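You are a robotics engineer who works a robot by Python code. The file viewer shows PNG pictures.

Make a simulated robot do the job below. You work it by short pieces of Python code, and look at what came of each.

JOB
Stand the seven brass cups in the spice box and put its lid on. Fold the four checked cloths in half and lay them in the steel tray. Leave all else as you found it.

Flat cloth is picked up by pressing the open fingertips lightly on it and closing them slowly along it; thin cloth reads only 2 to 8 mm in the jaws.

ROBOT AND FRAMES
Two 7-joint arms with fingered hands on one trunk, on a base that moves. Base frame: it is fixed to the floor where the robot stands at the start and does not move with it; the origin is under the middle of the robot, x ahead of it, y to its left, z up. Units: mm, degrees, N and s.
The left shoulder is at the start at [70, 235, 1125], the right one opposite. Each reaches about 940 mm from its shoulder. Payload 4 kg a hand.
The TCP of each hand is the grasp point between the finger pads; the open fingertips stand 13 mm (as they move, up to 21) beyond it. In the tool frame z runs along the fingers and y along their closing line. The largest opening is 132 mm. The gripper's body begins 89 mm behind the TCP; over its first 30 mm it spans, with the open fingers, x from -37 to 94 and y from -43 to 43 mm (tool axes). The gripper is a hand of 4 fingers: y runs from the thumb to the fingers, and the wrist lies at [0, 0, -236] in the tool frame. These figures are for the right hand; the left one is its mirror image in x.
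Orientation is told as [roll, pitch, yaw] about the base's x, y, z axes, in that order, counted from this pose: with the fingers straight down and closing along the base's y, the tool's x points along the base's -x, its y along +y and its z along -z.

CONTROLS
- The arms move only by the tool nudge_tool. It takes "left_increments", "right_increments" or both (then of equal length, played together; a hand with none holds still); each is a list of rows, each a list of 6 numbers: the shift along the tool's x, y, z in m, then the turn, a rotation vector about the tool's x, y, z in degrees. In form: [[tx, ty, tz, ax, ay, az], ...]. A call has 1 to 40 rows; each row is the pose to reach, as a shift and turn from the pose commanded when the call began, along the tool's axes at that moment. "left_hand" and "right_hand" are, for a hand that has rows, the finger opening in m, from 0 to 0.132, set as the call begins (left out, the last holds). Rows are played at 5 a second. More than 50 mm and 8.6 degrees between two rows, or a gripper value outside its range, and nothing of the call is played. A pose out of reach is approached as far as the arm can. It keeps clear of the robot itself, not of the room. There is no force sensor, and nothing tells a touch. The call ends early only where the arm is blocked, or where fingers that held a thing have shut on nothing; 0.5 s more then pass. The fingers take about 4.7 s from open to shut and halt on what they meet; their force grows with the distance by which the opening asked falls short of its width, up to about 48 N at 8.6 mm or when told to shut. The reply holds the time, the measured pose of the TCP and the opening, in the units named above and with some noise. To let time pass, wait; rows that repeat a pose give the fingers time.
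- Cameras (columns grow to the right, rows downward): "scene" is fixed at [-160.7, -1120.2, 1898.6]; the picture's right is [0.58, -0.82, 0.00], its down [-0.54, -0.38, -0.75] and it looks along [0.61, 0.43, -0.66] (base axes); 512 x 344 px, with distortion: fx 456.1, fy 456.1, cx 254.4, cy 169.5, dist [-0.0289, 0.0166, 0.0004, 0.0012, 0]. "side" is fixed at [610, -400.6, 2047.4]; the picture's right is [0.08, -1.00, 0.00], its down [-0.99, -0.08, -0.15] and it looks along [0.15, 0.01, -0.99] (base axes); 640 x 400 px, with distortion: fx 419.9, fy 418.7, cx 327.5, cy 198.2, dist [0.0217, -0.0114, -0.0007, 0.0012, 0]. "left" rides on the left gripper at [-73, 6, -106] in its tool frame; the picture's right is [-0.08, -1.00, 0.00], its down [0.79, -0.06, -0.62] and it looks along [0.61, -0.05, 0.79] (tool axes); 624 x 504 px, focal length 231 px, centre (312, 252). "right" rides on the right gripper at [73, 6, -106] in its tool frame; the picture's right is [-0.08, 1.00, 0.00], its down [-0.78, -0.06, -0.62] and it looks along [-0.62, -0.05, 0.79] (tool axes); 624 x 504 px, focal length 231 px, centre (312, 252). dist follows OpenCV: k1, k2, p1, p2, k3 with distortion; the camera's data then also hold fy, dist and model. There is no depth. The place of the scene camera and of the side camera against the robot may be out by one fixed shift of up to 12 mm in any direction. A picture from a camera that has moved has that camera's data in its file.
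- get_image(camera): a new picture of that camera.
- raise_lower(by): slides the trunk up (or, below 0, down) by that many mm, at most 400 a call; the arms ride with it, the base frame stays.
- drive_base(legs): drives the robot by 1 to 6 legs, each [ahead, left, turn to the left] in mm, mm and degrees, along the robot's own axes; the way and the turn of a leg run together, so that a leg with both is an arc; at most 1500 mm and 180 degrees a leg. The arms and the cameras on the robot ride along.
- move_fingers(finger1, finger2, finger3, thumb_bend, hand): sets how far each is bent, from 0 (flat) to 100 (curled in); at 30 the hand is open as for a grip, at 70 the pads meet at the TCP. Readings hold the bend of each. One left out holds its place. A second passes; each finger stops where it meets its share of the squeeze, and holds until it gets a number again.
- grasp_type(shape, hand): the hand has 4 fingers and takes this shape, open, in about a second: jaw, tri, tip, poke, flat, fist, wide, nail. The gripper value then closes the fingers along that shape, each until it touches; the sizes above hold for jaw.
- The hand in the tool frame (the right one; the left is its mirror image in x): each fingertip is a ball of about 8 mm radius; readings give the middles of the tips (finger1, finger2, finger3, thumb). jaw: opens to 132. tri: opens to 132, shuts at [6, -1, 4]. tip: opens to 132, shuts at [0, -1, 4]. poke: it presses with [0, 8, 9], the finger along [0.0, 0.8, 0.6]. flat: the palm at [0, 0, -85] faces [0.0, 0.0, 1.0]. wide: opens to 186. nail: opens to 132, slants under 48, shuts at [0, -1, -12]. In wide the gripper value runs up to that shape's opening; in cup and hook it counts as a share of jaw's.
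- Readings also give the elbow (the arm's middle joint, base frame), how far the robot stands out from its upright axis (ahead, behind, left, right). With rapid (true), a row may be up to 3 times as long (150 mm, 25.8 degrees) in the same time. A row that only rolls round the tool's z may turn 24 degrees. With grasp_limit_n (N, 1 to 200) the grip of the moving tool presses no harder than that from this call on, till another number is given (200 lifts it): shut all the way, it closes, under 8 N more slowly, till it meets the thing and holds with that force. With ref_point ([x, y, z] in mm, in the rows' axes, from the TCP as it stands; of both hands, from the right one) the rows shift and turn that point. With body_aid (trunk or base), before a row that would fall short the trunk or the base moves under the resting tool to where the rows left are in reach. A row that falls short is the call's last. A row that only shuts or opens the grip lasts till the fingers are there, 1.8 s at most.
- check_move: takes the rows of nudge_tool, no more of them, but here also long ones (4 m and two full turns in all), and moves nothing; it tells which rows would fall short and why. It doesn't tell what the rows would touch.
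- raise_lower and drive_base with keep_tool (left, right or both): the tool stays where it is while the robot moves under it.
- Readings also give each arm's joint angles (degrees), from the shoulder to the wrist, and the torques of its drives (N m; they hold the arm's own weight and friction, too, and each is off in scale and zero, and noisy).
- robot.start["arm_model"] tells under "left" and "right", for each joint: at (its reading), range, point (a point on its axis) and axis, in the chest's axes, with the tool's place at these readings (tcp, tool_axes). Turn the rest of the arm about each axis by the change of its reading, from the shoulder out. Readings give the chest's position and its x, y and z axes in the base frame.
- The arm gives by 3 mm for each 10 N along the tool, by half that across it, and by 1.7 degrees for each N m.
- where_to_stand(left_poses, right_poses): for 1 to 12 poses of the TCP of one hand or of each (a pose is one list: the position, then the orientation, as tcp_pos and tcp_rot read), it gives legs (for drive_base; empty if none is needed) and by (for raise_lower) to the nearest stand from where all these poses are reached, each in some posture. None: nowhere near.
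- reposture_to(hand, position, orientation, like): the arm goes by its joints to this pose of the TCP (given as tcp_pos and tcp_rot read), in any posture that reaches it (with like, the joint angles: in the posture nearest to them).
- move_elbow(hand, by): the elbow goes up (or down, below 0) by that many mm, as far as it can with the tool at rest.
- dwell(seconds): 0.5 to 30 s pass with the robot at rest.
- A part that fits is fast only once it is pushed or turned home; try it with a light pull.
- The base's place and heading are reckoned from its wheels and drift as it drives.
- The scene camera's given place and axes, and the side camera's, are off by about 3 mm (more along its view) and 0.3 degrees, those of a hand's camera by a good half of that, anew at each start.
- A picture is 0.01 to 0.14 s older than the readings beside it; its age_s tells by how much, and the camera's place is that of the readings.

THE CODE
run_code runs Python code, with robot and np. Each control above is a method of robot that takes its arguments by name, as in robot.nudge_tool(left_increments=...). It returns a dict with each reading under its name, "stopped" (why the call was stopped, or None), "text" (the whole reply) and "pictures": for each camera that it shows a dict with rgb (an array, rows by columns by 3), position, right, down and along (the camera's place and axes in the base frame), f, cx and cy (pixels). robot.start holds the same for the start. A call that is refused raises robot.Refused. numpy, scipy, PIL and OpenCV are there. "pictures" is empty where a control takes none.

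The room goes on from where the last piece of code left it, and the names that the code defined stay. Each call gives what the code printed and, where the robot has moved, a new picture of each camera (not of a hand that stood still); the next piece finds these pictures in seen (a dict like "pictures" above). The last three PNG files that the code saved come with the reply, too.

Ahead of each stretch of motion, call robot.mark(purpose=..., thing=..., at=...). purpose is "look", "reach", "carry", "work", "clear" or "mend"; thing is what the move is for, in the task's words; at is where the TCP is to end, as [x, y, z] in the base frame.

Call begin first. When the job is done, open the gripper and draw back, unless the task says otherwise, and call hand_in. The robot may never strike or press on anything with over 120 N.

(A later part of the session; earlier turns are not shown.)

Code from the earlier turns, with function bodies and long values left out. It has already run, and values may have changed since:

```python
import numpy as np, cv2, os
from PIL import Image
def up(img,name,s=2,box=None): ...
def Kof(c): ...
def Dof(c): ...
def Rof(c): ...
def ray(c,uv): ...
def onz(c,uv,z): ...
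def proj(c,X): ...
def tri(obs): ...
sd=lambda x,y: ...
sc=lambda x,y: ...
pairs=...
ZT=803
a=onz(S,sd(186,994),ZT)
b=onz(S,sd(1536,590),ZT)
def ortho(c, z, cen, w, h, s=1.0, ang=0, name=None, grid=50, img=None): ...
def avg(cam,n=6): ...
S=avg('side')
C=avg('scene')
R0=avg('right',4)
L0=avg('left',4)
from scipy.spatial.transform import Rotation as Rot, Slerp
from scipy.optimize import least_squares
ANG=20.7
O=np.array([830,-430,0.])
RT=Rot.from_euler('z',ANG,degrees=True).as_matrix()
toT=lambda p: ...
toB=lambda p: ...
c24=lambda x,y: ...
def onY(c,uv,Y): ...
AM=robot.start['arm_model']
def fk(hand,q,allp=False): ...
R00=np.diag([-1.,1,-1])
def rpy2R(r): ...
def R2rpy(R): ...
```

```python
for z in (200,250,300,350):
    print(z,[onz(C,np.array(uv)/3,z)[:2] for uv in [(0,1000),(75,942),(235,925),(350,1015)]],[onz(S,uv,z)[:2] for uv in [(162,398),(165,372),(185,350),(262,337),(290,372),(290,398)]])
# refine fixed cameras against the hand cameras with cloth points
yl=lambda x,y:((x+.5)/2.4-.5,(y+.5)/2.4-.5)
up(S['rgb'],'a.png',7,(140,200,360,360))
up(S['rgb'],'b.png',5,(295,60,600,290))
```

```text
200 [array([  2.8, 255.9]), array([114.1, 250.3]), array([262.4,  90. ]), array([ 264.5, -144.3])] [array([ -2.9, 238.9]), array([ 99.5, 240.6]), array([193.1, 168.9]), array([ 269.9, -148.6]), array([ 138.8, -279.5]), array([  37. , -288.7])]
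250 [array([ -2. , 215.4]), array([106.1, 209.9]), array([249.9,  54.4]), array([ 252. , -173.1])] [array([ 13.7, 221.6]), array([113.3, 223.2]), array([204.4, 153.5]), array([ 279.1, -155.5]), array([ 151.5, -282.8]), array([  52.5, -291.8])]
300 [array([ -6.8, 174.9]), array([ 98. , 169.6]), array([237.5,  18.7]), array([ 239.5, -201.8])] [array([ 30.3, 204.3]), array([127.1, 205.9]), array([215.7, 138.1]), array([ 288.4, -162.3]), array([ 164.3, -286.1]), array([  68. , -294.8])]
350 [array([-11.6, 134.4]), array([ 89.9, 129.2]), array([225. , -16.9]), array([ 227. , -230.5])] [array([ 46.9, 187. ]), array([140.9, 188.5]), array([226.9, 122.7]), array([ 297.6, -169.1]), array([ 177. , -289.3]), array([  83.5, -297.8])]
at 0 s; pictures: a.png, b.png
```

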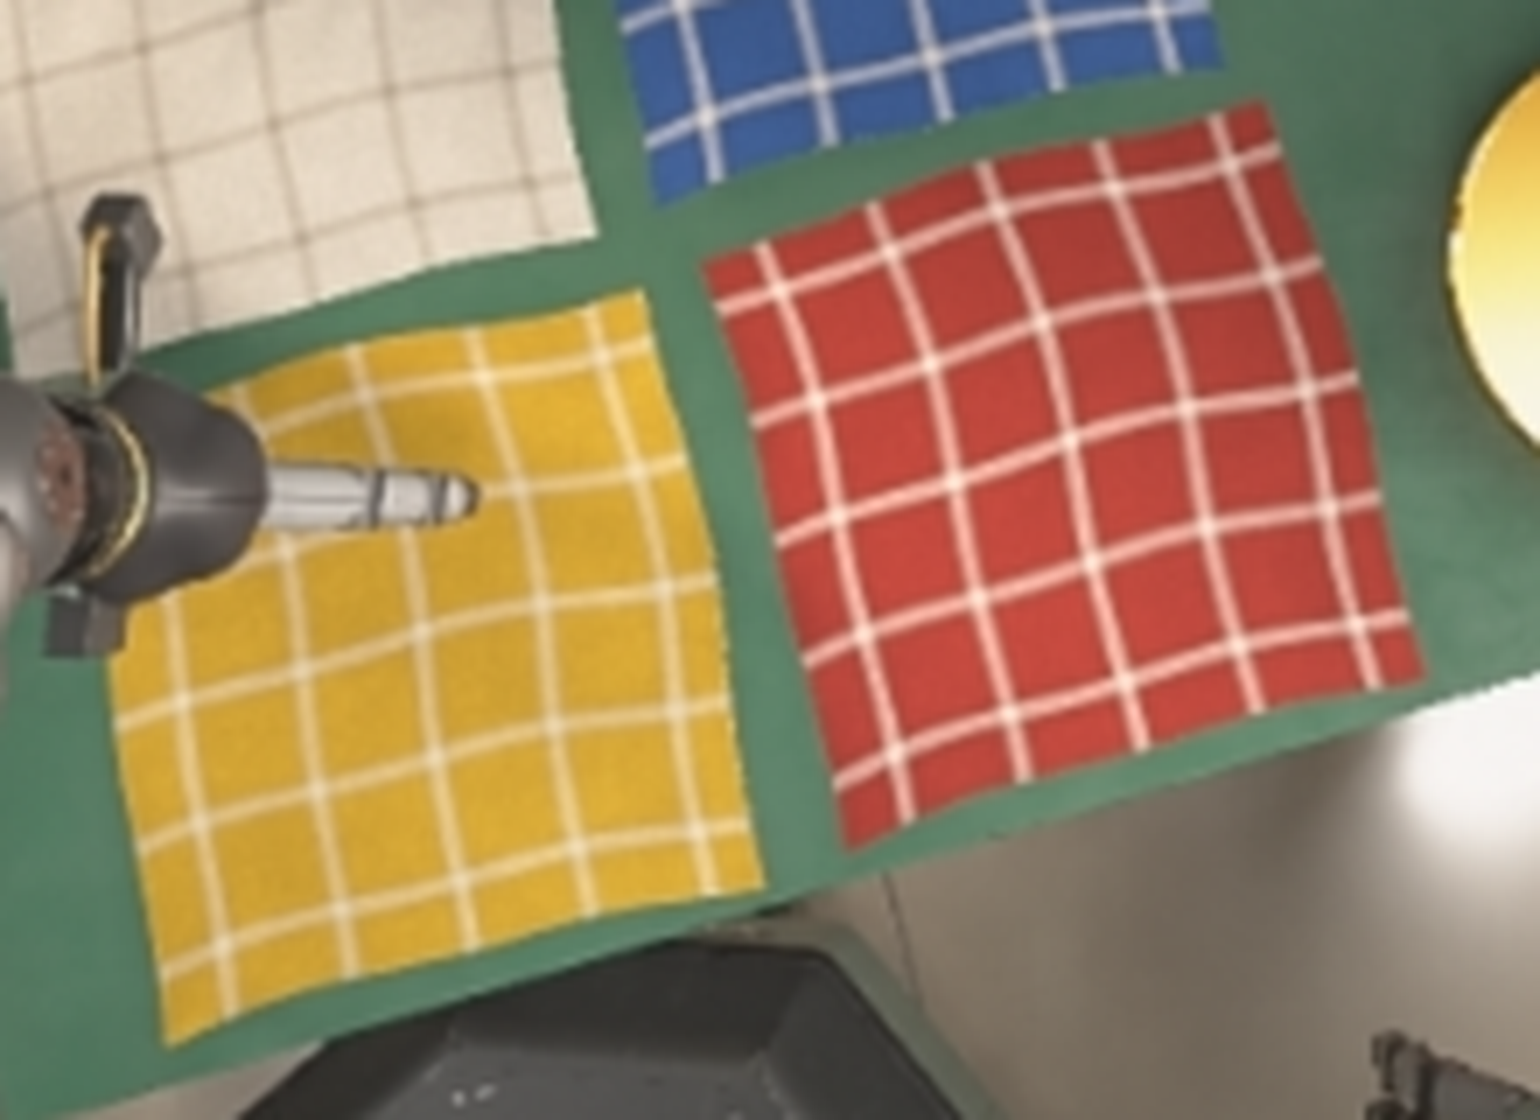

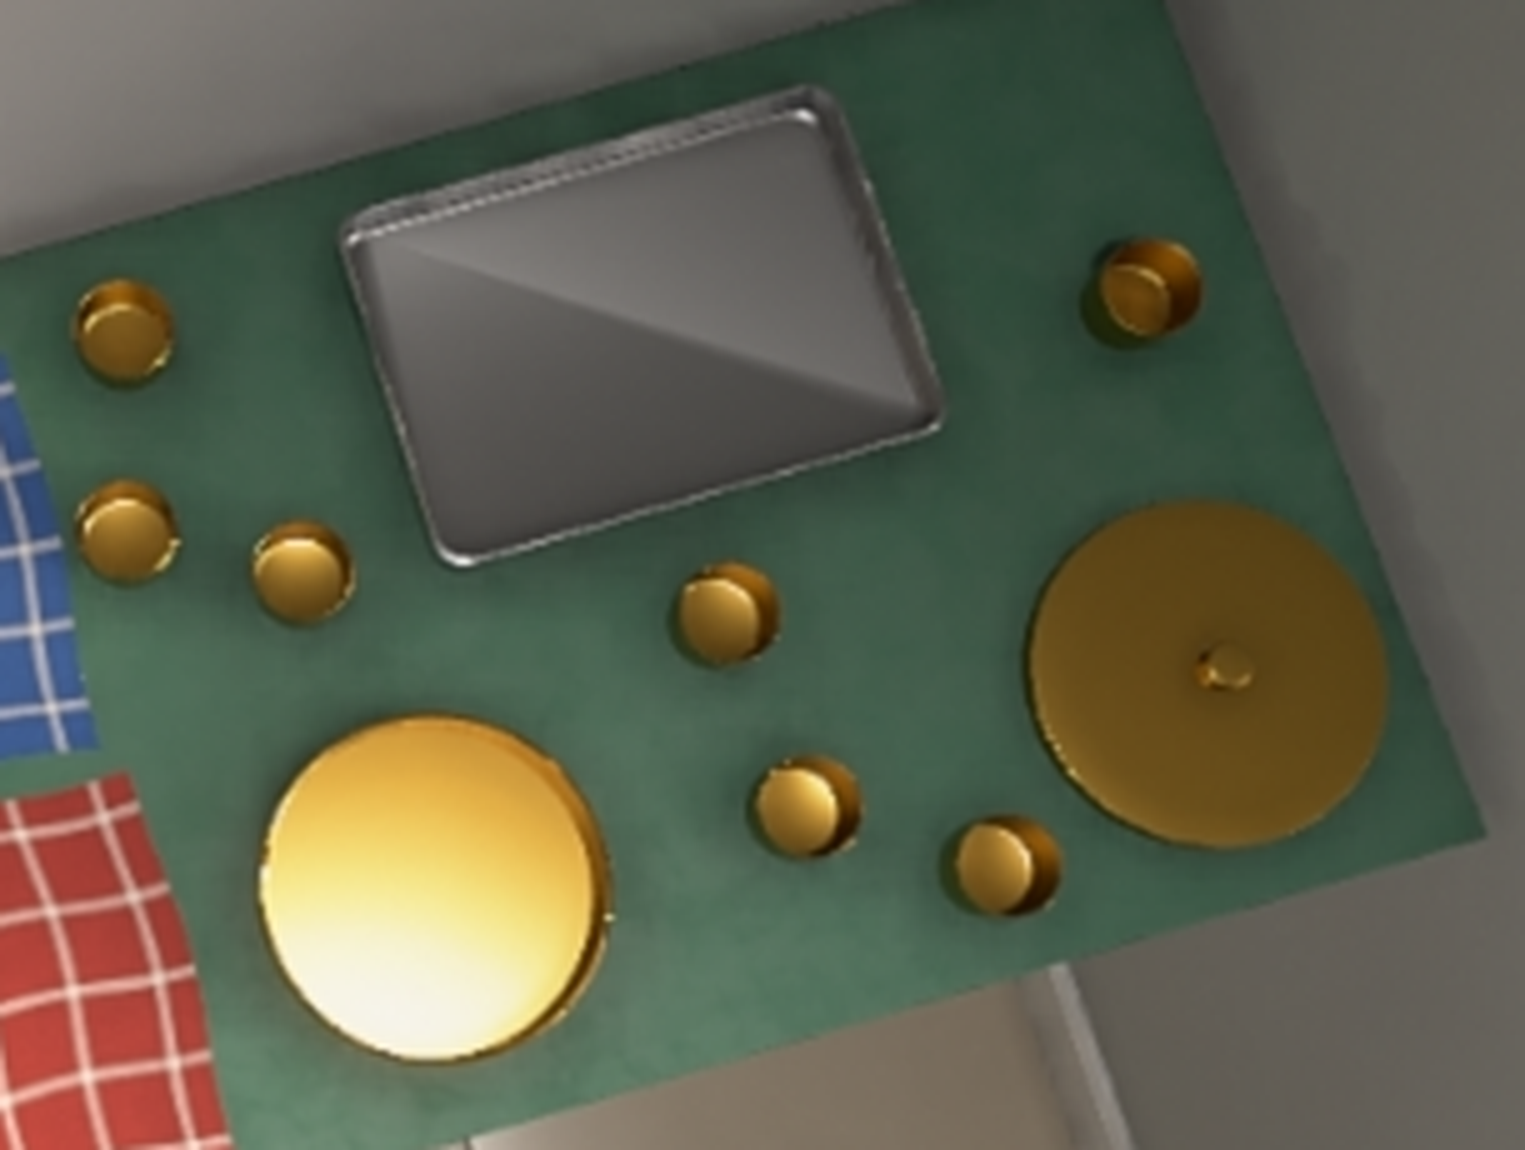

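```python
def un(s,ox=0,oy=0): return lambda x,y:((x+.5)/s+ox-.5,(y+.5)/s+oy-.5)
s7=un(7,140,200);l24=un(2.4);r4=un(4,50,240);s5=un(5,295,60);c6=un(6,220,120)
obs=[]
YS={(0,2):(367,392),(0,3):(484,376),(0,4):(603,357),(1,3):(519,490),(1,4):(640,471),(2,0):(181,704),(2,1):(303,671),(2,2):(421,633),(2,3):(543,603),(2,4):(665,590),(3,0):(199,825),(3,2):(437,757),(3,4):(679,712),(4,0):(223,950),(4,2):(462,881),(4,4):(699,830)}
YL={(0,2):(740,293),(0,3):(856,273),(0,4):(985,246),(1,3):(884,388),(1,4):(994,374),(2,0):(616,550),(2,1):(702,529),(2,2):(793,503),(2,3):(890,484),(2,4):(993,474),(3,0):(643,618),(3,2):(802,582),(3,4):(984,557),(4,0):(671,675),(4,2):(819,645),(4,4):(976,623)}
for k in YS: obs.append(('c',{'S':s7(*YS[k]),'L':l24(*YL[k])}))
RS={(0,0):(779,291),(0,1):(890,251),(1,0):(820,400),(1,1):(932,365),(1,2):(1044,322),(2,0):(840,518),(2,2):(1072,439),(3,0):(863,637),(3,3):(1209,526),(4,1):(1011,715),(4,3):(1241,647)}
RL={(0,0):(1204,159),(0,1):(1359,102),(1,0):(1187,299),(1,1):(1324,258),(1,2):(1478,203),(2,0):(1160,414),(2,2):(1410,343),(3,0):(1140,508),(3,3):(1476,420),(4,1):(1222,560),(4,3):(1428,516)}
for k in RS: obs.append(('c',{'S':s7(*RS[k]),'L':l24(*RL[k])}))
for a,b in zip([(1360,626),(1330,510),(1309,391),(1274,276),(1231,164)],[(1333,110),(1360,194),(1375,269),(1398,333),(1430,388)]): obs.append(('c',{'S':s7(*a),'R':r4(*b)}))
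obs.append(('c',{'S':s7(1428,680),'R':r4(1256,70),'C':sc(585,508)}))
obs.append(('c',{'S':s7(1266,98),'R':r4(1397,421),'C':sc(668,323)}))
obs.append(('c',{'S':s7(846,854),'R':(571,188),'C':sc(333,458)}))
obs.append(('c',{'S':s7(765,887),'C':sc(297,450)}))
for k in ['white FL','white FR','blue FL','blue FR','blue NR']: obs.append(('c',{'S':sd(*pairs[k][0]),'C':sc(*pairs[k][1])}))
obs.append(('t',{'S':sd(1330,54),'C':sc(1439,245)}));obs.append(('t',{'S':sd(55,409),'C':sc(279,64)}))
obs.append(('t',{'S':sd(1536,590),'C':sc(1477,707),'R':(40,364)}));obs.append(('t',{'S':sd(186,994),'L':l24(566,738)}))
def adj(c,t,r):
    c=dict(c);R=Rot.from_rotvec(np.radians(r)).as_matrix();c['position']=np.array(c['position'])+t
    for k in('right','down','along'): c[k]=R@np.array(c[k])
    return c
cams0={'S':S,'C':C,'L':L0,'R':R0}
def mk(x): return {'S':adj(S,x[0:3]+x[3:6],x[6:9]),'C':adj(C,x[0:3]+x[9:12],x[12:15]),'L':adj(L0,x[15:18],x[18:21]),'R':adj(R0,x[21:24],x[24:27])}
sig=np.array([7]*3+[2.5,2.5,4]+[.25]*3+[3]*3+[.25]*3+[2.5]*3+[.3]*3+[2.5]*3+[.3]*3)
def res(x):
    cs=mk(x);r=list(x[:27]/sig)
    for i,(k,o) in enumerate(obs):
        X=[*x[28+2*i:30+2*i],x[27]+(2 if k=='c' else 0)]
        for n,uv in o.items(): r+=list((proj(cs[n],X)[0]-uv)/(.35 if n in'SC' else .7))
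    return np.array(r)
x0=np.r_[np.zeros(27),798,np.concatenate([onz(S,o['S'],800)[:2] for k,o in obs])]
sol=least_squares(res,x0,loss='soft_l1');xb=sol.x
print(xb[:28],np.sqrt(np.mean(res(xb)[27:]**2)))
CAL={'side':(xb[0:3]+xb[3:6],xb[6:9]),'scene':(xb[0:3]+xb[9:12],xb[12:15])}
cs=mk(xb);ZT=xb[27]
print([toT([*xb[28+2*i:30+2*i],0]) for i in range(len(obs)-4,len(obs))])
def circ(c,r,n=60):
    a=np.linspace(0,2*np.pi,n,endpoint=False);return np.c_[c[0]+r*np.cos(a),c[1]+r*np.sin(a),np.full(n,c[2])]
cupS=[(124,330),(128,531),(304,571),(729,612),(809,805),(1009,865),(1150,287)]
cupC=[(287,93),(190,194),(317,275),(688,457),(672,616),(853,749),(1255,413)]
for a,b in zip(cupS,cupC):
    X,e=tri([(cs['S'],s5(*a)),(cs['C'],c6(*b))]);print(toT(X),e)
X,e=tri([(cs['S'],s5(435,888)),(cs['C'],c6(266,508))]);print('box',toT(X),e)
X,e=tri([(cs['S'],s5(1210,673)),(cs['C'],c6(1180,738))]);print('lid',toT(X),e)
X,e=tri([(cs['S'],s5(1230,665)),(cs['C'],c6(1186,708)),(cs['R'],r4(280,612))]);print('knob',toT(X),e)
```

```text
[ -5.    8.1   0.7   0.1  -0.3  -2.3  -0.   -0.1  -0.2  -1.    1.5   1.4  -0.1   0.2  -0.1  -0.3   0.8  -1.    0.   -0.1   0.4   0.9  -1.8   0.9
  -0.5  -0.3   0.2 797.2] 0.6736203983815421
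[array([ 271. , -667.3,    0. ]), array([274.7, 699. ,   0. ]), array([-319.1, -663.6,    0. ]), array([-315.1,  697.5,    0. ])]
[196.2  22.5 835.2] [0.2, 0.2]
[ 76.1  54.9 840.1] [0.3, 0.3]
[ 24.  -37.  838.6] [0.1, 0.1]
[ -69.4 -268.6  834.8] [0.3, 0.3]
[-190.2 -275.4  836.7] [0.5, 0.5]
[-255.2 -373.7  836.2] [0.4, 0.4]
[  47.9 -573.4  832.6] [0.0, 0.0]
box [-175.1  -54.1  844.3] [0.2, 0.2]
lid [-182.3 -537.4  808.4] [0.4, 0.4]
knob [-183.6 -536.8  832.1] [2.6, 2.3, 3.0]
at 0 s; pictures: none, as the robot has not moved
```

```python
ANG=20.55;RT=Rot.from_euler('z',ANG,degrees=True).as_matrix()
cups={}
for n,a in zip('ABCDEFG',cupS): cups[n]=toT(onz(cs['S'],s5(*a),836))
BOX=toT(onz(cs['S'],s5(435,888),845));LID=toT(onz(cs['S'],s5(1210,673),808))
print(cups,BOX,LID)
def oriT(yaw,lean=0,side=0):
    # yaw about vertical relative to the table; lean>0: fingers point forward (+X), wrist toward the robot; side>0: fingers point to the left
    return Rot.from_euler('x',side,degrees=True).as_matrix()@Rot.from_euler('y',-lean,degrees=True).as_matrix()@Rot.from_euler('z',yaw,degrees=True).as_matrix()@R00
def ik(hand,p,R,q0=None):
    m=AM[hand];lo,hi=np.array(m['range']).T;q0=np.array(m['at'] if q0 is None else q0,float);mid=(lo+hi)/2
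    def f(q):
        a,Ra=fk(hand,q);mg=np.minimum(q-lo,hi-q)
        return np.r_[(a-p),Rot.from_matrix(Ra@R.T).as_rotvec()*300,(q-q0)*.002,np.maximum(0,20-mg)*.05]
    s=least_squares(f,np.clip(q0,lo+1,hi-1),bounds=(lo,hi));q=s.x
    return q,np.linalg.norm(f(q)[:6]),np.minimum(q-lo,hi-q).min()
def test(st,items,zc=1124):
    for n,h,p,R in items:
        q,e,mg=ik(h,np.array(p)-np.array([st[0]+3,st[1],zc]),R)
        el=fk(h,q,True)[2][3]+[st[0],st[1],zc]
        print(f'{n:8s}{h:6s} err {e:5.1f} margin {mg:5.1f}',q.round(),el.round())
items=[]
for n in 'DEFG':
    for z in(818,900): items.append((n,'right',[*cups[n][:2],z],oriT(0)))
items+=[('lid','right',[*LID[:2],815],oriT(0)),('A','left',[*cups['A'][:2],818],oriT(0,14)),('B','left',[*cups['B'][:2],818],oriT(0)),('C','left',[*cups['C'][:2],818],oriT(0))]
for a,y in [(0,0),(60,60),(120,-60),(180,0),(240,60),(300,-60)]:
    for h in('left','right'): items.append((f'ring{a}',h,[BOX[0]+66*np.cos(np.radians(a)),BOX[1]+66*np.sin(np.radians(a)),880],oriT(y)))
test((-565,30),items)
```

```text
{'A': array([195.8,  23.3, 836. ]), 'B': array([ 76.8,  55.2, 836. ]), 'C': array([ 24.6, -37.4, 836. ]), 'D': array([ -68.7, -268.7,  836. ]), 'E': array([-189.3, -276.6,  836. ]), 'F': array([-254.1, -374.9,  836. ]), 'G': array([  48.7, -571.3,  836. ])} [-175.   -54.3  845. ] [-180.7 -538.5  808. ]
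D       right  err   0.0 margin  10.7 [-54. 136.  38. 111. -58.  16.  60.] [-271. -429. 1263.]
D       right  err   0.0 margin  12.1 [-46. 135.  43. 111. -68.  24.  58.] [-297. -434. 1292.]
E       right  err   0.0 margin   9.4 [-45. 122.  35. 135. -64.   6.  67.] [-340. -488. 1250.]
E       right  err   0.0 margin   7.8 [-25. 126.  29. 136. -64.  21.  68.] [-380. -473. 1311.]
F       right  err   0.0 margin   5.7 [ -2. 112. -12. 138. -64.   5.  47.] [-465. -527. 1250.]
F       right  err   0.0 margin   4.1 [ 10. 123. -11. 140. -64.  21.  49.] [-499. -498. 1312.]
G       right  err   0.0 margin   0.0 [-66. 146.  -5.  52. -16.  58.  43.] [-224. -399. 1214.]
G       right  err   0.0 margin   0.0 [-59. 147.  -2.  49. -35.  63.  29.] [-233. -393. 1248.]
lid     right  err   0.0 margin  26.3 [-12. 115. -15. 104. -58.  18.  19.] [-440. -520. 1259.]
A       left   err   5.2 margin   0.0 [  95.  -20. -147.   21.  -53.   44. -119.] [-177.  132. 1128.]
B       left   err   0.0 margin  19.3 [ 106.   -4. -128.   57.  -65.   34. -117.] [-162.  221. 1202.]
C       left   err   0.0 margin  11.4 [ 107.  -12. -123.   60.  -65.   32. -106.] [-173.  172. 1204.]
ring0   left   err   0.0 margin  18.8 [ 119.   -4. -112.   94.  -64.   27.  -81.] [-191.  213. 1280.]
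ring0   right  err  32.5 margin   0.0 [-66. 147.  74. 120. -73.  15.  87.] [-214. -367. 1243.]
ring60  left   err   0.0 margin  20.0 [ 120.    6. -110.  109.  -64.   23.  -17.] [-191.  273. 1290.]
ring60  right  err  65.5 margin   0.0 [-66. 147.  76. 126. -69.  15.  35.] [-214. -367. 1245.]
ring120 left   err   0.0 margin  23.0 [ 125.    4. -110.  121.  -57.   22. -123.] [-209.  265. 1318.]
ring120 right  err  61.0 margin   0.0 [-66. 147.  80. 136. -69.  15. 165.] [-215. -366. 1246.]
ring180 left   err   0.0 margin  19.1 [ 120.   -4. -102.  116.  -64.   21.  -58.] [-198.  214. 1292.]
ring180 right  err  22.2 margin   0.0 [-66. 147.  82. 142. -74.  16. 110.] [-215. -366. 1247.]
ring240 left   err   0.0 margin  11.0 [ 119.  -12. -103.  101.  -65.   25.   -5.] [-204.  166. 1282.]
ring240 right  err   0.0 margin   1.5 [-53. 145.  63. 139. -65.  17.  41.] [-249. -377. 1297.]
ring300 left   err   0.0 margin  10.6 [ 118.  -12. -108.   90.  -65.   28. -136.] [-201.  164. 1274.]
ring300 right  err   0.0 margin   0.0 [-56. 147.  62. 126. -67.  18. 149.] [-236. -369. 1284.]
at 0 s; pictures: none, as the robot has not moved
```

```python
QS=np.array([120,15,-115,100,-60,25,60.])
def test(st,items,zc=1124):
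    for n,h,p,R in items:
        best=None
        for q7 in(-100,0,100):
            q0=QS.copy();q0[6]=q7
            r=ik(h,np.array(p)-np.array([st[0]+3,st[1],zc]),R,q0)
            if best is None or r[1]<best[1]-.5: best=r
        q,e,mg=best
        el=fk(h,q,True)[2][3]+[st[0],st[1],zc]
        print(f'{n:8s}{h:6s} err {e:5.1f} margin {mg:5.1f}',q.round(),el.round())
its=[i for i in items if i[1]=='right']+[('A','right',[*cups['A'][:2],818],oriT(0,14)),('B','right',[*cups['B'][:2],818],oriT(0)),('C','right',[*cups['C'][:2],818],oriT(0))]
test((-565,30),its)
print('tray')
for st in[(-565,-100),(-500,-100),(-520,-200)]:
    test(st,[(f'{x},{z},{ln}',h,[x,-280+s*100,z],oriT(90,ln)) for h,s in(('left',1),('right',-1)) for x,z,ln in[(190,920,10),(190,920,25),(80,810,25)]])
print('white')
test((-500,380),[(f'{x},{z},{ln}',h,[x,500+s*100,z],oriT(90,ln)) for h,s in(('left',1),('right',-1)) for x,z,ln in[(90,800,0),(90,950,0),(-185,800,0),(-185,950,0)]])
```

```text
D       right  err   0.0 margin  16.3 [ 119.   49. -130.  110.  -68.   12.   57.] [-272. -448. 1228.]
D       right  err   0.0 margin  12.7 [ 132.   47. -133.  110.  -71.   22.   57.] [-295. -440. 1280.]
E       right  err   0.0 margin   9.8 [ 126.   63. -132.  134.  -73.    5.   66.] [-342. -503. 1212.]
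E       right  err   0.0 margin   7.3 [ 143.   61. -134.  136.  -77.   19.   67.] [-369. -498. 1261.]
F       right  err  25.0 margin   0.0 [ 142.   83. -147.  135.  -84.    1.   50.] [-439. -546. 1159.]
F       right  err  51.7 margin   0.0 [ 155.   70. -147.  138.  -84.   17.   58.] [-418. -524. 1235.]
G       right  err   2.5 margin   0.0 [  97.   35. -147.   22.  -71.   51.   -7.] [-202. -387. 1135.]
G       right  err  10.9 margin   0.0 [ 106.   35. -147.   23.  -81.   48.  -14.] [-209. -389. 1183.]
lid     right  err  19.4 margin   0.0 [ 141.   84. -147.   96.  -84.    4.   10.] [-445. -547. 1149.]
ring0   right  err   0.0 margin  20.0 [ 123.   22. -118.  115.  -64.   21.   91.] [-211. -308. 1292.]
ring60  right  err   0.0 margin  20.0 [ 121.   15. -112.  116.  -64.   21.   41.] [-199. -263. 1293.]
ring120 right  err   0.0 margin   0.0 [ 119.   16. -105.  128.  -67.   18.  172.] [-195. -269. 1284.]
ring180 right  err   0.0 margin   3.9 [ 123.   25. -108.  140.  -64.   17.  115.] [-219. -321. 1298.]
ring240 right  err   0.0 margin   5.2 [ 127.   34. -117.  139.  -64.   17.   41.] [-250. -376. 1298.]
ring300 right  err   0.0 margin  18.1 [ 126.   32. -121.  126.  -64.   19.  150.] [-240. -364. 1296.]
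A       right  err   0.5 margin   0.0 [  95.  -19. -147.   22.  -53.   44.   60.] [-174.  -76. 1129.]
B       right  err   0.0 margin  11.3 [ 104.  -12. -129.   48.  -66.   38.   63.] [-168. -109. 1188.]
C       right  err   0.0 margin  19.9 [ 110.   10. -123.   81.  -64.   24.   70.] [-166. -238. 1226.]
tray
190,920,10left   err  36.8 margin   0.0 [ 108.  -23. -147.   30.  -51.   53.  -19.] [-193.  -14. 1199.]
190,920,25left   err   0.8 margin   0.0 [ 110.  -23. -141.   35.  -53.   34.  -17.] [-197.  -16. 1208.]
80,810,25left   err   0.0 margin  16.2 [ 101.   -7. -113.   70.  -65.   -6.  -11.] [-161.   68. 1178.]
190,920,10right  err   0.0 margin  13.3 [ 108.   12. -134.   35.  -70.   39.  -63.] [-165. -382. 1214.]
190,920,25right  err   0.0 margin  21.8 [ 111.   32. -116.   69.  -62.    7.  -51.] [-205. -494. 1223.]
80,810,25right  err   0.0 margin  26.7 [ 107.   46. -120.   99.  -55.  -11.  -39.] [-246. -567. 1186.]
190,920,10left   err   2.2 margin   0.0 [ 116.  -23. -147.   44.  -46.   53.   -9.] [-141.  -14. 1240.]
190,920,25left   err   0.0 margin  12.0 [ 113.  -11. -117.   59.  -66.   11.  -17.] [-118.   44. 1241.]
80,810,25left   err   0.0 margin  17.2 [ 106.   -6. -115.   87.  -65.   -7.    3.] [-101.   74. 1207.]
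190,920,10right  err   0.0 margin  17.3 [ 118.   27. -129.   69.  -67.   26.  -48.] [-143. -470. 1261.]
190,920,25right  err   0.0 margin  20.5 [ 116.   41. -117.   89.  -64.    1.  -42.] [-176. -541. 1235.]
80,810,25right  err   0.0 margin  23.6 [ 111.   53. -123.  114.  -57.  -16.  -33.] [-212. -594. 1192.]
190,920,10left   err   0.0 margin  13.7 [ 112.   -9. -130.   44.  -67.   38.  -33.] [-132.  -42. 1234.]
190,920,25left   err   0.0 margin  20.0 [ 113.    4. -117.   70.  -64.    7.  -22.] [-128.   33. 1250.]
80,810,25left   err   0.0 margin  20.0 [ 106.   10. -116.   97.  -64.  -12.   -4.] [-116.   72. 1205.]
190,920,10right  err   0.0 margin  18.3 [ 116.   14. -129.   62.  -66.   30.  -41.] [-137. -493. 1258.]
190,920,25right  err   0.0 margin  20.0 [ 114.   27. -115.   83.  -64.    2.  -34.] [-154. -568. 1242.]
80,810,25right  err   0.0 margin  24.2 [ 107.   36. -119.  109.  -60.  -16.  -20.] [-167. -617. 1199.]
white
90,800,0left   err   0.0 margin  20.0 [ 110.   28. -127.   87.  -64.   19.  -33.] [-129.  761. 1216.]
90,950,0left   err   0.0 margin  15.0 [ 129.   25. -132.   87.  -69.   36.  -34.] [-168.  743. 1313.]
-185,800,0left   err   9.9 margin   0.0 [  96.   53. -100.  144.  -84.   -1.    0.] [-202.  878. 1143.]
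-185,950,0left   err  15.7 margin   0.0 [ 129.   53. -100.  144.  -84.   33.    0.] [-249.  878. 1266.]
90,800,0right  err   0.0 margin  19.9 [ 106.   -3. -122.   69.  -64.   26.  -16.] [ -96.  191. 1203.]
90,950,0right  err   0.0 margin  18.1 [ 124.   -5. -126.   70.  -64.   45.  -16.] [-139.  202. 1305.]
-185,800,0right  err   0.0 margin  17.8 [ 110.    3. -109.  126.  -64.    6.   31.] [-102.  157. 1233.]
-185,950,0right  err   0.0 margin  16.7 [129.  10. -97. 127. -64.  30.  32.] [-163.  118. 1343.]
at 0 s; pictures: none, as the robot has not moved
```

```python
def axes0(hand):
    m=AM[hand];R=np.eye(3);out=[]
    for i in range(7):
        a=np.array(m['axis'][i]);out.append(R@a);R=R@Rot.from_rotvec(a/np.linalg.norm(a)*np.radians(-m['at'][i])).as_matrix()
    return np.array(out)
np.set_printoptions(precision=2)
print(axes0('left'),axes0('right'),sep='\n')
np.set_printoptions(precision=1)
LO,HI=np.array(AM['left']['range']).T
MY=np.diag([1.,-1,1])
SW=np.radians(np.arange(-180,180,3.))
def Rx(a):c,s=np.cos(a),np.sin(a);return np.array([[1,0,0],[0,c,-s],[0,s,c]])
def Ry(a):c,s=np.cos(a),np.sin(a);return np.array([[c,0,s],[0,1,0],[-s,0,c]])
def Rz(a):c,s=np.cos(a),np.sin(a);return np.array([[c,-s,0],[s,c,0],[0,0,1]])
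u0=np.array([32,0,-347.]);f0=np.array([-30.5,0,-358.5]);RT0=np.array([[0,1,0],[1,0,0],[0,0,-1.]])
A0=axes0('left').round()
def aik(hand,p,R,fam=2):
    # p,R in chest axes; returns q for each swivel, elbow
    p=np.array(p,float)
    if hand=='right': p=MY@p;R=MY@R@np.diag([-1.,1,1])
    w=p-236*R[:,2]-np.array([66.7,235.5,0]);d=np.linalg.norm(w);lu,lf=np.linalg.norm(u0),np.linalg.norm(f0)
    c=(d*d-lu*lu-lf*lf)/(2*lu*lf)
    if abs(c)>1: return None
    q4=np.arccos(c)+np.arctan(32/347)+np.arctan(30.5/358.5)
    w0=u0+Ry(-q4)@f0
    n=w/d;n0=w0/np.linalg.norm(w0);y0=np.array([0,1.,0]);B0=np.c_[n0,y0,np.cross(n0,y0)]
    e1=np.cross([0,0,1.],n);e1/=np.linalg.norm(e1);e2=np.cross(n,e1)
    ys=np.cos(SW)[:,None]*e1+np.sin(SW)[:,None]*e2
    B=np.stack([np.broadcast_to(n,ys.shape),ys,np.cross(n,ys)],2);R3=B@B0.T
    e=Rot.from_matrix(R3).as_euler('YXZ');q=np.zeros((len(SW),7));q[:,0]=-e[:,0];q[:,1]=e[:,1];q[:,2]=e[:,2]
    if fam==1: q[:,0]+=np.pi;q[:,1]=np.pi-q[:,1];q[:,2]+=np.pi
    q[:,3]=q4
    Rw=np.transpose(R3@Ry(-q4),(0,2,1))@R@RT0.T
    e=Rot.from_matrix(Rw).as_euler('ZXZ' if A0[5][0] else 'ZYZ');s6=A0[5].sum()
    a=np.c_[e[:,0],s6*e[:,1],e[:,2]];fl=np.abs(a[:,0])>np.pi/2
    a[fl,0]+=np.pi;a[fl,1]*=-1;a[fl,2]+=np.pi;q[:,4:]=a
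    q=(np.degrees(q)+180)%360-180
    el=R3@u0+[66.7,235.5,0]
    if hand=='right': el=el@MY
    return q,el
import warnings;warnings.filterwarnings('ignore')
for h,fam in(('left',2),('right',1)):
    p,R=fk(h,AM[h]['at']);q,el=aik(h,p,R,fam);i=np.argmin(np.abs(q-AM[h]['at']).sum(1));print(q[i],el[i])
def best(st,h,p,R,fam=2):
    Rh=Rz(np.radians(st[2]));r=aik(h,Rh.T@(np.array(p)-[st[0],st[1],st[3]]),Rh.T@R,fam)
    if r is None: return -99,None,None
    q,el=r;m=np.minimum(q-LO,HI-q);m[:,3]=np.minimum(q[:,3]-20,144-q[:,3]);mg=m[:,:6].min(1);i=np.argmax(mg)
    return mg[i],q[i],Rh@el[i]+[st[0],st[1],st[3]]
rg=lambda a,z:[BOX[0]+66*np.cos(np.radians(a)),BOX[1]+66*np.sin(np.radians(a)),z]
its=[(n,'right',[*cups[n][:2],z],oriT(0,12 if n=='G' else 0)) for n in'DEFG' for z in(818,900)]+[('lid','right',[*LID[:2],z],oriT(0)) for z in(815,900)]
its+=[(f'r{a}','right',rg(a,z),oriT(0)) for a in(0,180,240,300) for z in(820,900)]
its+=[(n,'left',[*cups[n][:2],z],oriT(0,15 if n=='A' else 0)) for n in'ABC' for z in(818,880)]+[(f'r{a}','left',rg(a,z),oriT(0)) for a in(0,60,120) for z in(820,900)]
out=[]
for X0 in(-600,-560,-520,-480):
  for Y0 in(-100,-50,0,50,100):
    for ps in(-20,-10,0,10):
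      for zc in(1124,1200,1275,1350):
        r=[best((X0,Y0,ps,zc),*i[1:])[0] for i in its];k=np.argmin(r);out.append((round(r[k],1),X0,Y0,ps,zc,its[k][0]))
out.sort(reverse=True);print(*out[:15],sep='\n')
```

```text
[[ 0. -1.  0.]
 [ 1.  0.  0.]
 [-0.  0.  1.]
 [ 0. -1.  0.]
 [ 1.  0.  0.]
 [ 0. -1.  0.]
 [-0.  0.  1.]]
[[ 0. -1.  0.]
 [-1.  0. -0.]
 [ 0. -0. -1.]
 [ 0. -1.  0.]
 [-1. -0. -0.]
 [ 0. -1.  0.]
 [ 0. -0. -1.]]
[ 125.6   12.2 -125.    90.1  -52.4   67.9  -31. ] [357.7 283.3 185.6]
[  6.8 141.6 -33.2 120.8 -46.5  53.   86.5] [  62.6 -464.7  262.4]
(np.float64(15.4), -560, -50, -10, 1350, 'F')
(np.float64(15.0), -520, 50, -10, 1350, 'r180')
(np.float64(14.7), -600, -50, -10, 1275, 'r120')
(np.float64(13.8), -560, 50, -10, 1275, 'r180')
(np.float64(13.1), -480, 50, -20, 1350, 'r120')
(np.float64(12.7), -520, 0, -10, 1350, 'F')
(np.float64(12.4), -560, -100, -10, 1350, 'r120')
(np.float64(11.6), -560, 0, -10, 1350, 'G')
(np.float64(11.6), -600, 0, -10, 1200, 'r120')
(np.float64(11.2), -560, 0, -10, 1275, 'F')
(np.float64(10.9), -600, -100, -10, 1275, 'r120')
(np.float64(10.7), -600, -50, -10, 1200, 'r120')
(np.float64(10.0), -480, 50, -10, 1350, 'r180')
(np.float64(10.0), -520, 0, -20, 1350, 'G')
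(np.float64(9.8), -520, -50, -10, 1350, 'F')
at 0 s; pictures: none, as the robot has not moved
```

```python
def aik(hand,p,R,fam=2):
    p=np.array(p,float)
    if hand=='right': p=MY@p;R=MY@R@np.diag([-1.,1,1])
    w=p-236*R[:,2]-np.array([68,235.5,0]);d=np.linalg.norm(w);lu,lf=np.linalg.norm(u0),np.linalg.norm(f0)
    c=(d*d-lu*lu-lf*lf)/(2*lu*lf)
    if abs(c)>1: return None
    q4=np.arccos(c)+np.arctan(32/347)+np.arctan(30.5/358.5)
    w0=u0+Ry(-q4)@f0
    n=w/d;n0=w0/np.linalg.norm(w0);y0=np.array([0,1.,0]);B0=np.c_[n0,y0,np.cross(n0,y0)]
    e1=np.cross([0,0,1.],n);e1/=np.linalg.norm(e1);e2=np.cross(n,e1)
    ys=np.cos(SW)[:,None]*e1+np.sin(SW)[:,None]*e2
    B=np.stack([np.broadcast_to(n,ys.shape),ys,np.cross(n,ys)],2);R3=B@B0.T
    e=Rot.from_matrix(R3).as_euler('YXZ');q=np.zeros((len(SW),7));q[:,0]=-e[:,0];q[:,1]=e[:,1];q[:,2]=e[:,2]
    if fam==1: q[:,0]+=np.pi;q[:,1]=np.pi-q[:,1];q[:,2]+=np.pi
    q[:,3]=q4
    Rw=np.transpose(R3@Ry(-q4),(0,2,1))@R@RT0.T
    e=Rot.from_matrix(Rw).as_euler('XYZ');q[:,4]=e[:,0];q[:,5]=-e[:,1];q[:,6]=e[:,2]
    q=(np.degrees(q)+180)%360-180
    el=R3@u0+[66.7,235.5,0]
    if hand=='right': el=el@MY
    return q,el
for h,fam in(('left',2),('right',1)):
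    p,R=fk(h,AM[h]['at']);q,el=aik(h,p,R,fam);i=np.argmin(np.abs(q-AM[h]['at']).sum(1));print(q[i],el[i],AM[h]['at'])
out=[]
for X0 in(-600,-560,-520,-480):
  for Y0 in(-100,-50,0,50,100):
    for ps in(-30,-20,-10,0,10):
      for zc in(1124,1200,1275,1350):
        r=[best((X0,Y0,ps,zc),*i[1:])[0] for i in its];k=np.argmin(r);out.append((float(round(r[k],1)),X0,Y0,ps,zc,its[k][0]))
out.sort(reverse=True);print(*out[:15],sep='\n')
for i in its: print(i[0],i[1],*best(out[0][1:5],*i[1:]))
```

```text
[ 125.7   12.3 -125.    90.4  -62.8   34.4 -104.7] [357.4 283.8 186. ] [125.31, 2.8, -118.7, 81.43, -68.73, 38.71, -103.37]
[ 19.4 128.4 -33.7 121.  -62.5  25.8  19.8] [  25.  -518.5  199. ] [6.58, 126.75, -12.68, 117.12, -67.96, 30.41, 26.9]
(15.2, -560, -50, -10, 1350, 'F')
(14.8, -520, 50, -10, 1350, 'r180')
(14.5, -600, -50, -10, 1275, 'r120')
(13.6, -560, 50, -10, 1275, 'r180')
(13.0, -480, 50, -20, 1350, 'r120')
(12.5, -520, 0, -10, 1350, 'F')
(12.5, -560, 0, -10, 1350, 'G')
(12.2, -560, -100, -10, 1350, 'r120')
(11.0, -560, 0, -10, 1275, 'F')
(10.7, -600, -100, -10, 1275, 'r120')
(10.5, -600, -50, -10, 1200, 'r120')
(10.2, -520, 0, -20, 1350, 'r120')
(9.8, -480, 50, -10, 1350, 'r180')
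(9.7, -520, -50, -10, 1350, 'F')
(9.5, -600, 0, -10, 1275, 'G')
D right 28.445004398898973 [  77.    29.4 -118.6   87.7  -54.6  -10.    48.1] [-260.7 -490.  1263.8]
D right 25.599257302215364 [  88.6   32.4 -121.2   97.4  -58.4   -5.1   53.9] [-260.9 -507.1 1325.8]
E right 28.569118320674363 [  71.9   42.6 -117.9  110.3  -55.4  -25.6   53.1] [-319.7 -548.7 1250.6]
E right 23.39500504044068 [  85.3   45.4 -121.4  120.2  -60.6  -19.6   60.5] [-317.9 -563.2 1312. ]
F right 25.65810298312033 [ 47.7  64.9 -93.8 118.3 -57.6 -34.3  33.8] [-460.7 -612.  1229.9]
F right 15.229989524030088 [ 60.1  71.  -97.2 128.8 -66.6 -29.1  42.3] [-470.1 -627.6 1275.2]
G right 26.63153925465423 [  41.     4.3   29.8   46.6   31.3  -72.8 -158.1] [-299.2 -377.7 1107.8]
G right 33.834714144732516 [  80.1   46.1 -110.7   60.8  -50.2    5.3    9.1] [-322.4 -563.6 1293.6]
lid right 34.09078970820576 [  70.6   67.1 -112.9   94.8  -49.7  -10.6   15.4] [-442.3 -622.9 1284.5]
lid right 24.90947620955407 [  88.7   73.4 -122.1  104.8  -57.7   -8.4   19. ] [-469.  -635.1 1330.2]
r0 right 25.58856858961778 [  76.6    2.6 -121.1   83.1  -57.1   -9.7   71.4] [-203.7 -340.1 1253.3]
r0 right 25.108095173065777 [  88.2    4.  -121.1   92.6  -58.9   -3.1   78.3] [-192.5 -350.5 1322.6]
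r180 right 23.70684298618704 [  72.6    7.5 -122.4  105.   -60.3  -25.3   85.8] [-216.8 -368.2 1229.7]
r180 right 23.039917499920406 [  88.5    5.  -124.   114.4  -58.9  -14.9   95.7] [-193.8 -357.8 1322.7]
r240 right 25.09050178264151 [  74.1   16.2 -121.9  105.9  -58.3  -24.2   77.1] [-229.3 -419.5 1240.5]
r240 right 23.04054063288926 [  88.5   15.5 -124.   115.3  -58.8  -15.3   86. ] [-211.1 -418.6 1323. ]
r300 right 26.33674241545421 [  75.5   13.7 -120.    95.   -57.7  -16.8   70.2] [-221.1 -405.1 1248.4]
r300 right 24.124175464415345 [  87.5   14.8 -120.8  104.3  -59.9   -9.8   77.5] [-209.8 -414.1 1318.5]
A left 24.2666870067213 [ 41.3   1.9 -14.1  44.3 -15.7 -69.6 126.3] [-204.1  130.2 1109.8]
A left 32.54401878073061 [  79.7   22.7 -114.5   56.3  -50.8   -4.  -132.2] [-116.1  219.5 1277.4]
B left 29.005221532936048 [  75.9   30.4 -115.8   69.   -55.    -0.3 -128.6] [-130.8  266.4 1259.8]
B left 26.778845997324737 [  85.3   33.3 -120.2   77.4  -57.1    2.9 -123.9] [-126.1  282.6 1308.9]
C left 27.988993122506187 [  76.    23.  -116.5   74.9  -56.    -4.6 -116.4] [-121.9  222.6 1256.2]
C left 25.627029428046427 [  84.7   25.5 -119.    82.9  -58.4   -1.1 -111.6] [-114.3  236.6 1304.5]
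r0 left 26.807907973483992 [  74.5   27.2 -117.9   99.3  -57.2  -19.  -100. ] [-129.   248.6 1249.6]
r0 left 24.523607641197316 [  87.7   28.5 -121.4  108.6  -59.5  -11.8  -92.6] [-116.6  254.8 1320.5]
r60 left 27.466340112637397 [  73.6   36.8 -119.5  109.4  -55.8  -24.8 -101.6] [-147.4  305.  1251.6]
r60 left 23.26814882561351 [  85.7   39.4 -121.5  119.   -60.7  -18.8  -94.4] [-139.6  317.  1311.7]
r120 left 26.002990837851357 [  68.9   38.1 -119.3  118.   -58.   -33.7  -95.5] [-158.8  313.4 1231. ]
r120 left 15.921846931374546 [  77.4   41.7 -116.7  128.1  -66.7  -28.7  -87.4] [-152.9  330.1 1275.1]
at 0 s; pictures: none, as the robot has not moved
```

```python
def rod(a,t):
    K=np.array([[0,-a[2],a[1]],[a[2],0,-a[0]],[-a[1],a[0],0]]);return np.eye(3)+np.sin(t)*K+(1-np.cos(t))*K@K
AMn={h:dict(ax=np.array([np.array(a)/np.linalg.norm(a) for a in AM[h]['axis']]),pt=np.array(AM[h]['point']),at=np.array(AM[h]['at']),tcp=np.array(AM[h]['tcp']),R=np.array(AM[h]['tool_axes']).T) for h in AM}
def fkJ(h,q):
    m=AMn[h];R=np.eye(3);t=np.zeros(3);P_=np.zeros((7,3));A_=np.zeros((7,3));d=np.radians(q-m['at'])
    for i in range(7):
        p=m['pt'][i];P_[i]=R@p+t;A_[i]=R@m['ax'][i];Ri=rod(m['ax'][i],d[i]);t=t+R@(p-Ri@p);R=R@Ri
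    pos=R@m['tcp']+t;J=np.r_[np.cross(A_,pos-P_).T,A_.T*300]*np.pi/180
    return pos,R@m['R'],J,P_
def nik(h,p,R,q0,n=40):
    q=np.array(q0,float)
    for it in range(n):
        a,Ra,J,P_=fkJ(h,q);e=np.r_[p-a,Rot.from_matrix(R@Ra.T).as_rotvec()*300]
        Ji=J.T@np.linalg.inv(J@J.T+np.eye(6)*.02);dq=Ji@e
        if it<n-6:
            g=np.exp(-(q-LO)/12)-np.exp(-(HI-q)/12);g[3]=0;g=g/(np.abs(g).max()+.02)*4
            dq+=g-Ji@(J@g)
        dq*=min(1,25/np.abs(dq).max());q=np.clip(q+dq,LO,HI)
    a,Ra,J,P_=fkJ(h,q);e=np.linalg.norm(np.r_[p-a,Rot.from_matrix(R@Ra.T).as_rotvec()*300])
    m=np.minimum(q-LO,HI-q);m[3]=min(q[3]-20,144-q[3])
    return (m.min() if e<1.5 else -e),q,P_
def best(st,h,p,R):
    Rh=Rz(np.radians(st[2]));o=np.array([st[0],st[1],st[3]])
    m,q,P_=nik(h,Rh.T@(np.array(p)-o),Rh.T@R,[90,25,-118,90,-55,0,40 if h=='right' else -80],24)
    return round(float(m),1),q.round(),(Rh@P_[3]+o).round()
import time;t0=time.time();out=[]
for X0 in(-570,-530,-490):
  for Y0 in(-20,30,80):
    for ps in(-10,0):
      for zc in(1275,1350,1425):
        r=[best((X0,Y0,ps,zc),*i[1:])[0] for i in its];k=np.argmin(r);out.append((r[k],X0,Y0,ps,zc,its[k][0]))
out.sort(reverse=True);print(time.time()-t0,*out[:22],sep='\n')
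for i in its: print(i[0],i[1],*best(out[0][1:5],*i[1:]))
```

```text
10.3377845287323
(16.8, -490, -20, -10, 1425, 'G')
(14.8, -530, -20, -10, 1350, 'F')
(13.5, -490, 30, -10, 1350, 'F')
(13.2, -570, -20, -10, 1275, 'lid')
(9.3, -530, 30, -10, 1275, 'F')
(9.2, -490, -20, -10, 1350, 'F')
(6.9, -530, -20, -10, 1275, 'F')
(5.5, -490, 30, -10, 1275, 'F')
(4.7, -490, -20, 0, 1350, 'F')
(1.8, -490, 80, -10, 1275, 'r180')
(1.1, -530, -20, 0, 1275, 'F')
(0.6, -490, 30, 0, 1350, 'A')
(0.5, -490, -20, -10, 1275, 'F')
(-1.5, -530, 30, 0, 1275, 'A')
(-3.4, -490, 80, -10, 1350, 'G')
(-4.6, -530, 30, -10, 1350, 'G')
(-5.2, -490, 30, 0, 1275, 'r240')
(-5.3, -530, 80, -10, 1275, 'G')
(-5.9, -570, 30, -10, 1275, 'G')
(-7.7, -490, 30, -10, 1425, 'G')
(-12.1, -570, -20, -10, 1350, 'A')
(-15.3, -530, -20, -10, 1425, 'A')
D right 29.1 [  67.   30. -112.   85.  -55.  -17.   44.] [-207. -455. 1293.]
D right 25.0 [  80.   32. -117.   98.  -59.  -12.   54.] [-196. -473. 1361.]
E right 30.3 [  60.   42. -111.  105.  -54.  -31.   47.] [-269. -510. 1280.]
E right 23.9 [  76.   43. -118.  119.  -60.  -27.   61.] [-248. -522. 1346.]
F right 33.0 [  53.   62. -107.  111.  -45.  -32.   28.] [-372. -575. 1304.]
F right 19.8 [  67.   68. -112.  124.  -56.  -30.   39.] [-378. -592. 1354.]
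G right 16.8 [  63.   36. -106.   37.  -41.   11.   -0.] [-237. -485. 1284.]
G right 36.2 [  74.   47. -107.   57.  -48.    5.    4.] [-262. -533. 1344.]
lid right 39.1 [  59.   65. -106.   86.  -45.  -10.    9.] [-374. -584. 1329.]
lid right 29.3 [  73.   73. -110.   99.  -55.  -10.   13.] [-401. -601. 1378.]
r0 right 22.8 [  65.    2. -114.   80.  -61.  -21.   69.] [-157. -299. 1267.]
r0 right 21.7 [  79.    1. -118.   94.  -62.  -13.   82.] [-128. -302. 1347.]
r180 right 20.2 [  60.    4. -119.  100.  -64.  -34.   85.] [-173. -312. 1241.]
r180 right 19.0 [  76.   -1. -123.  114.  -65.  -25.  103.] [-131. -290. 1328.]
r240 right 23.4 [  62.   14. -118.  102.  -61.  -33.   76.] [-181. -370. 1255.]
r240 right 21.5 [  78.   11. -122.  115.  -62.  -25.   92.] [-141. -358. 1338.]
r300 right 24.5 [  65.   12. -116.   92.  -60.  -25.   69.] [-169. -360. 1269.]
r300 right 22.8 [  80.   11. -120.  105.  -61.  -18.   82.] [-139. -360. 1349.]
A left 19.3 [  67.    9. -112.   39.  -46.   -7. -134.] [ -69.  170. 1277.]
A left 32.5 [  74.   15. -112.   55.  -51.  -10. -127.] [ -50.  205. 1323.]
B left 29.8 [  70.   20. -114.   64.  -54.   -4. -123.] [ -60.  237. 1298.]
B left 26.5 [  79.   23. -117.   75.  -57.   -3. -116.] [ -48.  257. 1347.]
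C left 27.3 [  69.   10. -114.   66.  -57.   -8. -112.] [ -63.  180. 1289.]
C left 25.0 [  78.   13. -117.   77.  -59.   -5. -104.] [ -45.  193. 1341.]
r0 left 25.2 [  67.   11. -116.   89.  -59.  -22.  -94.] [ -68.  188. 1275.]
r0 left 23.4 [  80.   11. -120.  102.  -61.  -15.  -81.] [ -42.  182. 1353.]
r60 left 26.0 [  65.   21. -117.  100.  -58.  -29.  -93.] [ -73.  245. 1270.]
r60 left 23.1 [  79.   19. -121.  113.  -61.  -22.  -79.] [ -45.  234. 1347.]
r120 left 24.1 [  62.   19. -119.  107.  -60.  -36.  -85.] [ -82.  235. 1252.]
r120 left 21.3 [  77.   14. -124.  120.  -63.  -29.  -68.] [ -47.  205. 1333.]
at 0 s; pictures: none, as the robot has not moved
```

```python
O0=O.copy();RT0_=RT.copy()
def camT(c,name):
    if name in CAL: c=adj(c,*CAL[name]);o,R=O0,RT0_
    else: c=dict(c);o,R=O,RT
    c['position']=(np.array(c['position'])-o)@R
    for k in('right','down','along'): c[k]=np.array(c[k])@R
    return c
def look(name,n=3):
    rs=[robot.get_image(camera=name) for _ in range(n)];ims=[r['pictures'][name] for r in rs]
    c=dict(ims[-1]);c['rgb']=np.mean([np.asarray(i['rgb'],float) for i in ims],0).round().astype(np.uint8)
    for k in('position','right','down','along'): c[k]=np.mean([i[k] for i in ims],0)
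    return camT(c,name)
def poseT(r,h): return toT(r[h+'_tcp_pos']),RT.T@rpy2R(r[h+'_tcp_rot'])
def state(n=5):
    rs=[robot.get_image(camera='scene') for _ in range(n)];o={'r':rs[-1]}
    for h in('left','right'):
        ps=[poseT(r,h) for r in rs];o[h]=(np.mean([p for p,_ in ps],0),Rot.from_matrix([R for _,R in ps]).mean().as_matrix())
    return o
def show(r,hands=('left','right')):
    print('t',r['time_s'],'stopped',r['stopped'],'chest',r['chest position'])
    for h in hands:
        p,R=poseT(r,h);print(h,p,R2rpy(R),'w',r[h+'_gripper_width'],'q',np.round(r[h+'_joint angles']),'el',toT(r[h+'_elbow']).round())
def plan(p0,R0_,wps,acc=14,w=8.):
    # wps: (pos,R or None,speed mm/row,blend mm)
    Ps=[np.array(p0,float)]+[np.array(x[0],float) for x in wps];Rs=[R0_]
    for x in wps: Rs.append(Rs[-1] if x[1] is None else x[1])
    sl=Slerp(np.arange(len(Ps)),Rot.from_matrix(Rs));n=len(wps);Ls=[max(np.linalg.norm(Ps[i+1]-Ps[i]),1e-6) for i in range(n)]
    u=np.linspace(0,n,200*n+1);X=np.array([np.interp(u,np.arange(n+1),[p[k] for p in Ps]) for k in range(3)]).T
    for i in range(1,n):
        b=wps[i-1][3] if len(wps[i-1])>3 else 0
        if b<=0: continue
        fa,fb=min(b/Ls[i-1],.5 if i>1 else .95),min(b/Ls[i],.5 if i<n-1 else .95);m=(u>=i-fa)&(u<=i+fb);t=((u[m]-(i-fa))/(fa+fb))[:,None]
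        X[m]=(1-t)**2*(Ps[i]+(Ps[i-1]-Ps[i])*fa)+2*t*(1-t)*Ps[i]+t**2*(Ps[i]+(Ps[i+1]-Ps[i])*fb)
    Rr=sl(u);dl=np.linalg.norm(np.diff(X,axis=0),axis=1);da=np.degrees((Rr[1:]*Rr[:-1].inv()).magnitude())
    vs=np.array([wps[min(int(x),n-1)][2] for x in u[:-1]],float);ds=np.maximum(np.maximum(dl,da*4),1e-9)
    v=ds/np.maximum(np.maximum(dl/vs,da/w),1e-12);v=np.r_[0,np.minimum(v[1:],v[:-1]),0]
    for i in range(1,len(v)): v[i]=min(v[i],np.sqrt(v[i-1]**2+2*acc*ds[i-1]))
    for i in range(len(v)-2,-1,-1): v[i]=min(v[i],np.sqrt(v[i+1]**2+2*acc*ds[i]))
    T=np.r_[0,np.cumsum(ds/np.maximum((v[1:]+v[:-1])/2,1e-6))];N=max(1,int(np.ceil(T[-1]-.02)));uu=np.interp(np.arange(1,N+1)*T[-1]/N,T,u)
    return [(np.array([np.interp(x,u,X[:,k]) for k in range(3)]),sl(min(x,n)).as_matrix()) for x in uu]
def rows(p0,R0_,poses): return [[*(R0_.T@(p-p0)/1000),*np.degrees(Rot.from_matrix(R0_.T@R).as_rotvec())] for p,R in poses]
CMD={}
def go(left=None,right=None,lw=None,rw=None,lim=None,use_cmd=False,check=False,raw=False,acc=14,quiet=False,**kw):
    s=state();a={};pl={}
    for h,w in(('left',left),('right',right)):
        if w is None: continue
        p0,R0_=CMD[h] if use_cmd else s[h]
        pl[h]=(p0,R0_,w if raw else plan(p0,R0_,w,acc))
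    N=max(len(v[2]) for v in pl.values())
    for h,(p0,R0_,ps) in pl.items():
        ps=list(ps)+[ps[-1]]*(N-len(ps));a[h+'_increments']=np.array(rows(p0,R0_,ps)).round(5).tolist()
    if check: r=robot.check_move(**a);print(N,r['text'][:600]);return r
    if lw is not None: a['left_hand']=lw/1000
    if rw is not None: a['right_hand']=rw/1000
    if lim: a['grasp_limit_n']=lim
    r=robot.nudge_tool(**a,**kw)
    for h in pl: CMD[h]=pl[h][2][-1]
    if not quiet: print('rows',N);show(r,list(pl))
    return r
def mark(purpose,thing,p): robot.mark(purpose=purpose,thing=thing,at=[float(round(x)) for x in toB(p)])
s=state();show(s['r'])
mark('reach','brass cup',[*cups['C'][:2],900])
r=robot.raise_lower(by=236,keep_tool='both');show(r);print(r['text'])
```

```text
Traceback (most recent call last):
  File "code13", line 62, in <module>
    s=state();show(s['r'])
  File "code13", line 18, in state
    ps=[poseT(r,h) for r in rs];o[h]=(np.mean([p for p,_ in ps],0),Rot.from_matrix([R for _,R in ps]).mean().as_matrix())
        ~~~~~^^^^^
  File "code13", line 14, in poseT
    def poseT(r,h): return toT(r[h+'_tcp_pos']),RT.T@rpy2R(r[h+'_tcp_rot'])
                               ~^^^^^^^^^^^^^^
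KeyError: 'left_tcp_pos'
at 0 s; pictures: none, as the robot has not moved
```

```python
for i in range(4):
    r=robot.get_image(camera='right');c=r['pictures']['right'];print(list(r.keys()),r['text'],c['position'],np.array(c['along'])*1000,np.array(c['right'])*1000)
for h in('left','right'):
    c=robot.start['pictures'][h];R=rpy2R(robot.start[h+'_tcp_rot']);print(R.T@(c['position']-robot.start[h+'_tcp_pos']),(Rof(c)@R*1000))
```

```text
['stopped', 'text', 'taken', 'pictures'] taken [ 291.8 -502.3 1054. ] [ 607.9  -44.1 -792.8] [ 82.  996.6   7.4]
['stopped', 'text', 'taken', 'pictures'] taken [ 291.8 -502.3 1054. ] [ 607.9  -44.1 -792.8] [ 82.  996.6   7.4]
['stopped', 'text', 'taken', 'pictures'] taken [ 291.8 -502.3 1054. ] [ 607.9  -44.1 -792.8] [ 82.  996.6   7.4]
['stopped', 'text', 'taken', 'pictures'] taken [ 291.8 -502.3 1054. ] [ 607.9  -44.1 -792.8] [ 82.  996.6   7.4]
[ -73.     5.5 -106.2] [[ -76.1 -997.1    2.1]
 [ 784.7  -61.2 -616.8]
 [ 615.1  -45.3  787.1]]
[  73.3    6.7 -106.4] [[ -78.5  996.9   -1.2]
 [-784.7  -62.5 -616.8]
 [-614.9  -47.5  787.1]]
at 0 s; pictures: none, as the robot has not moved
```

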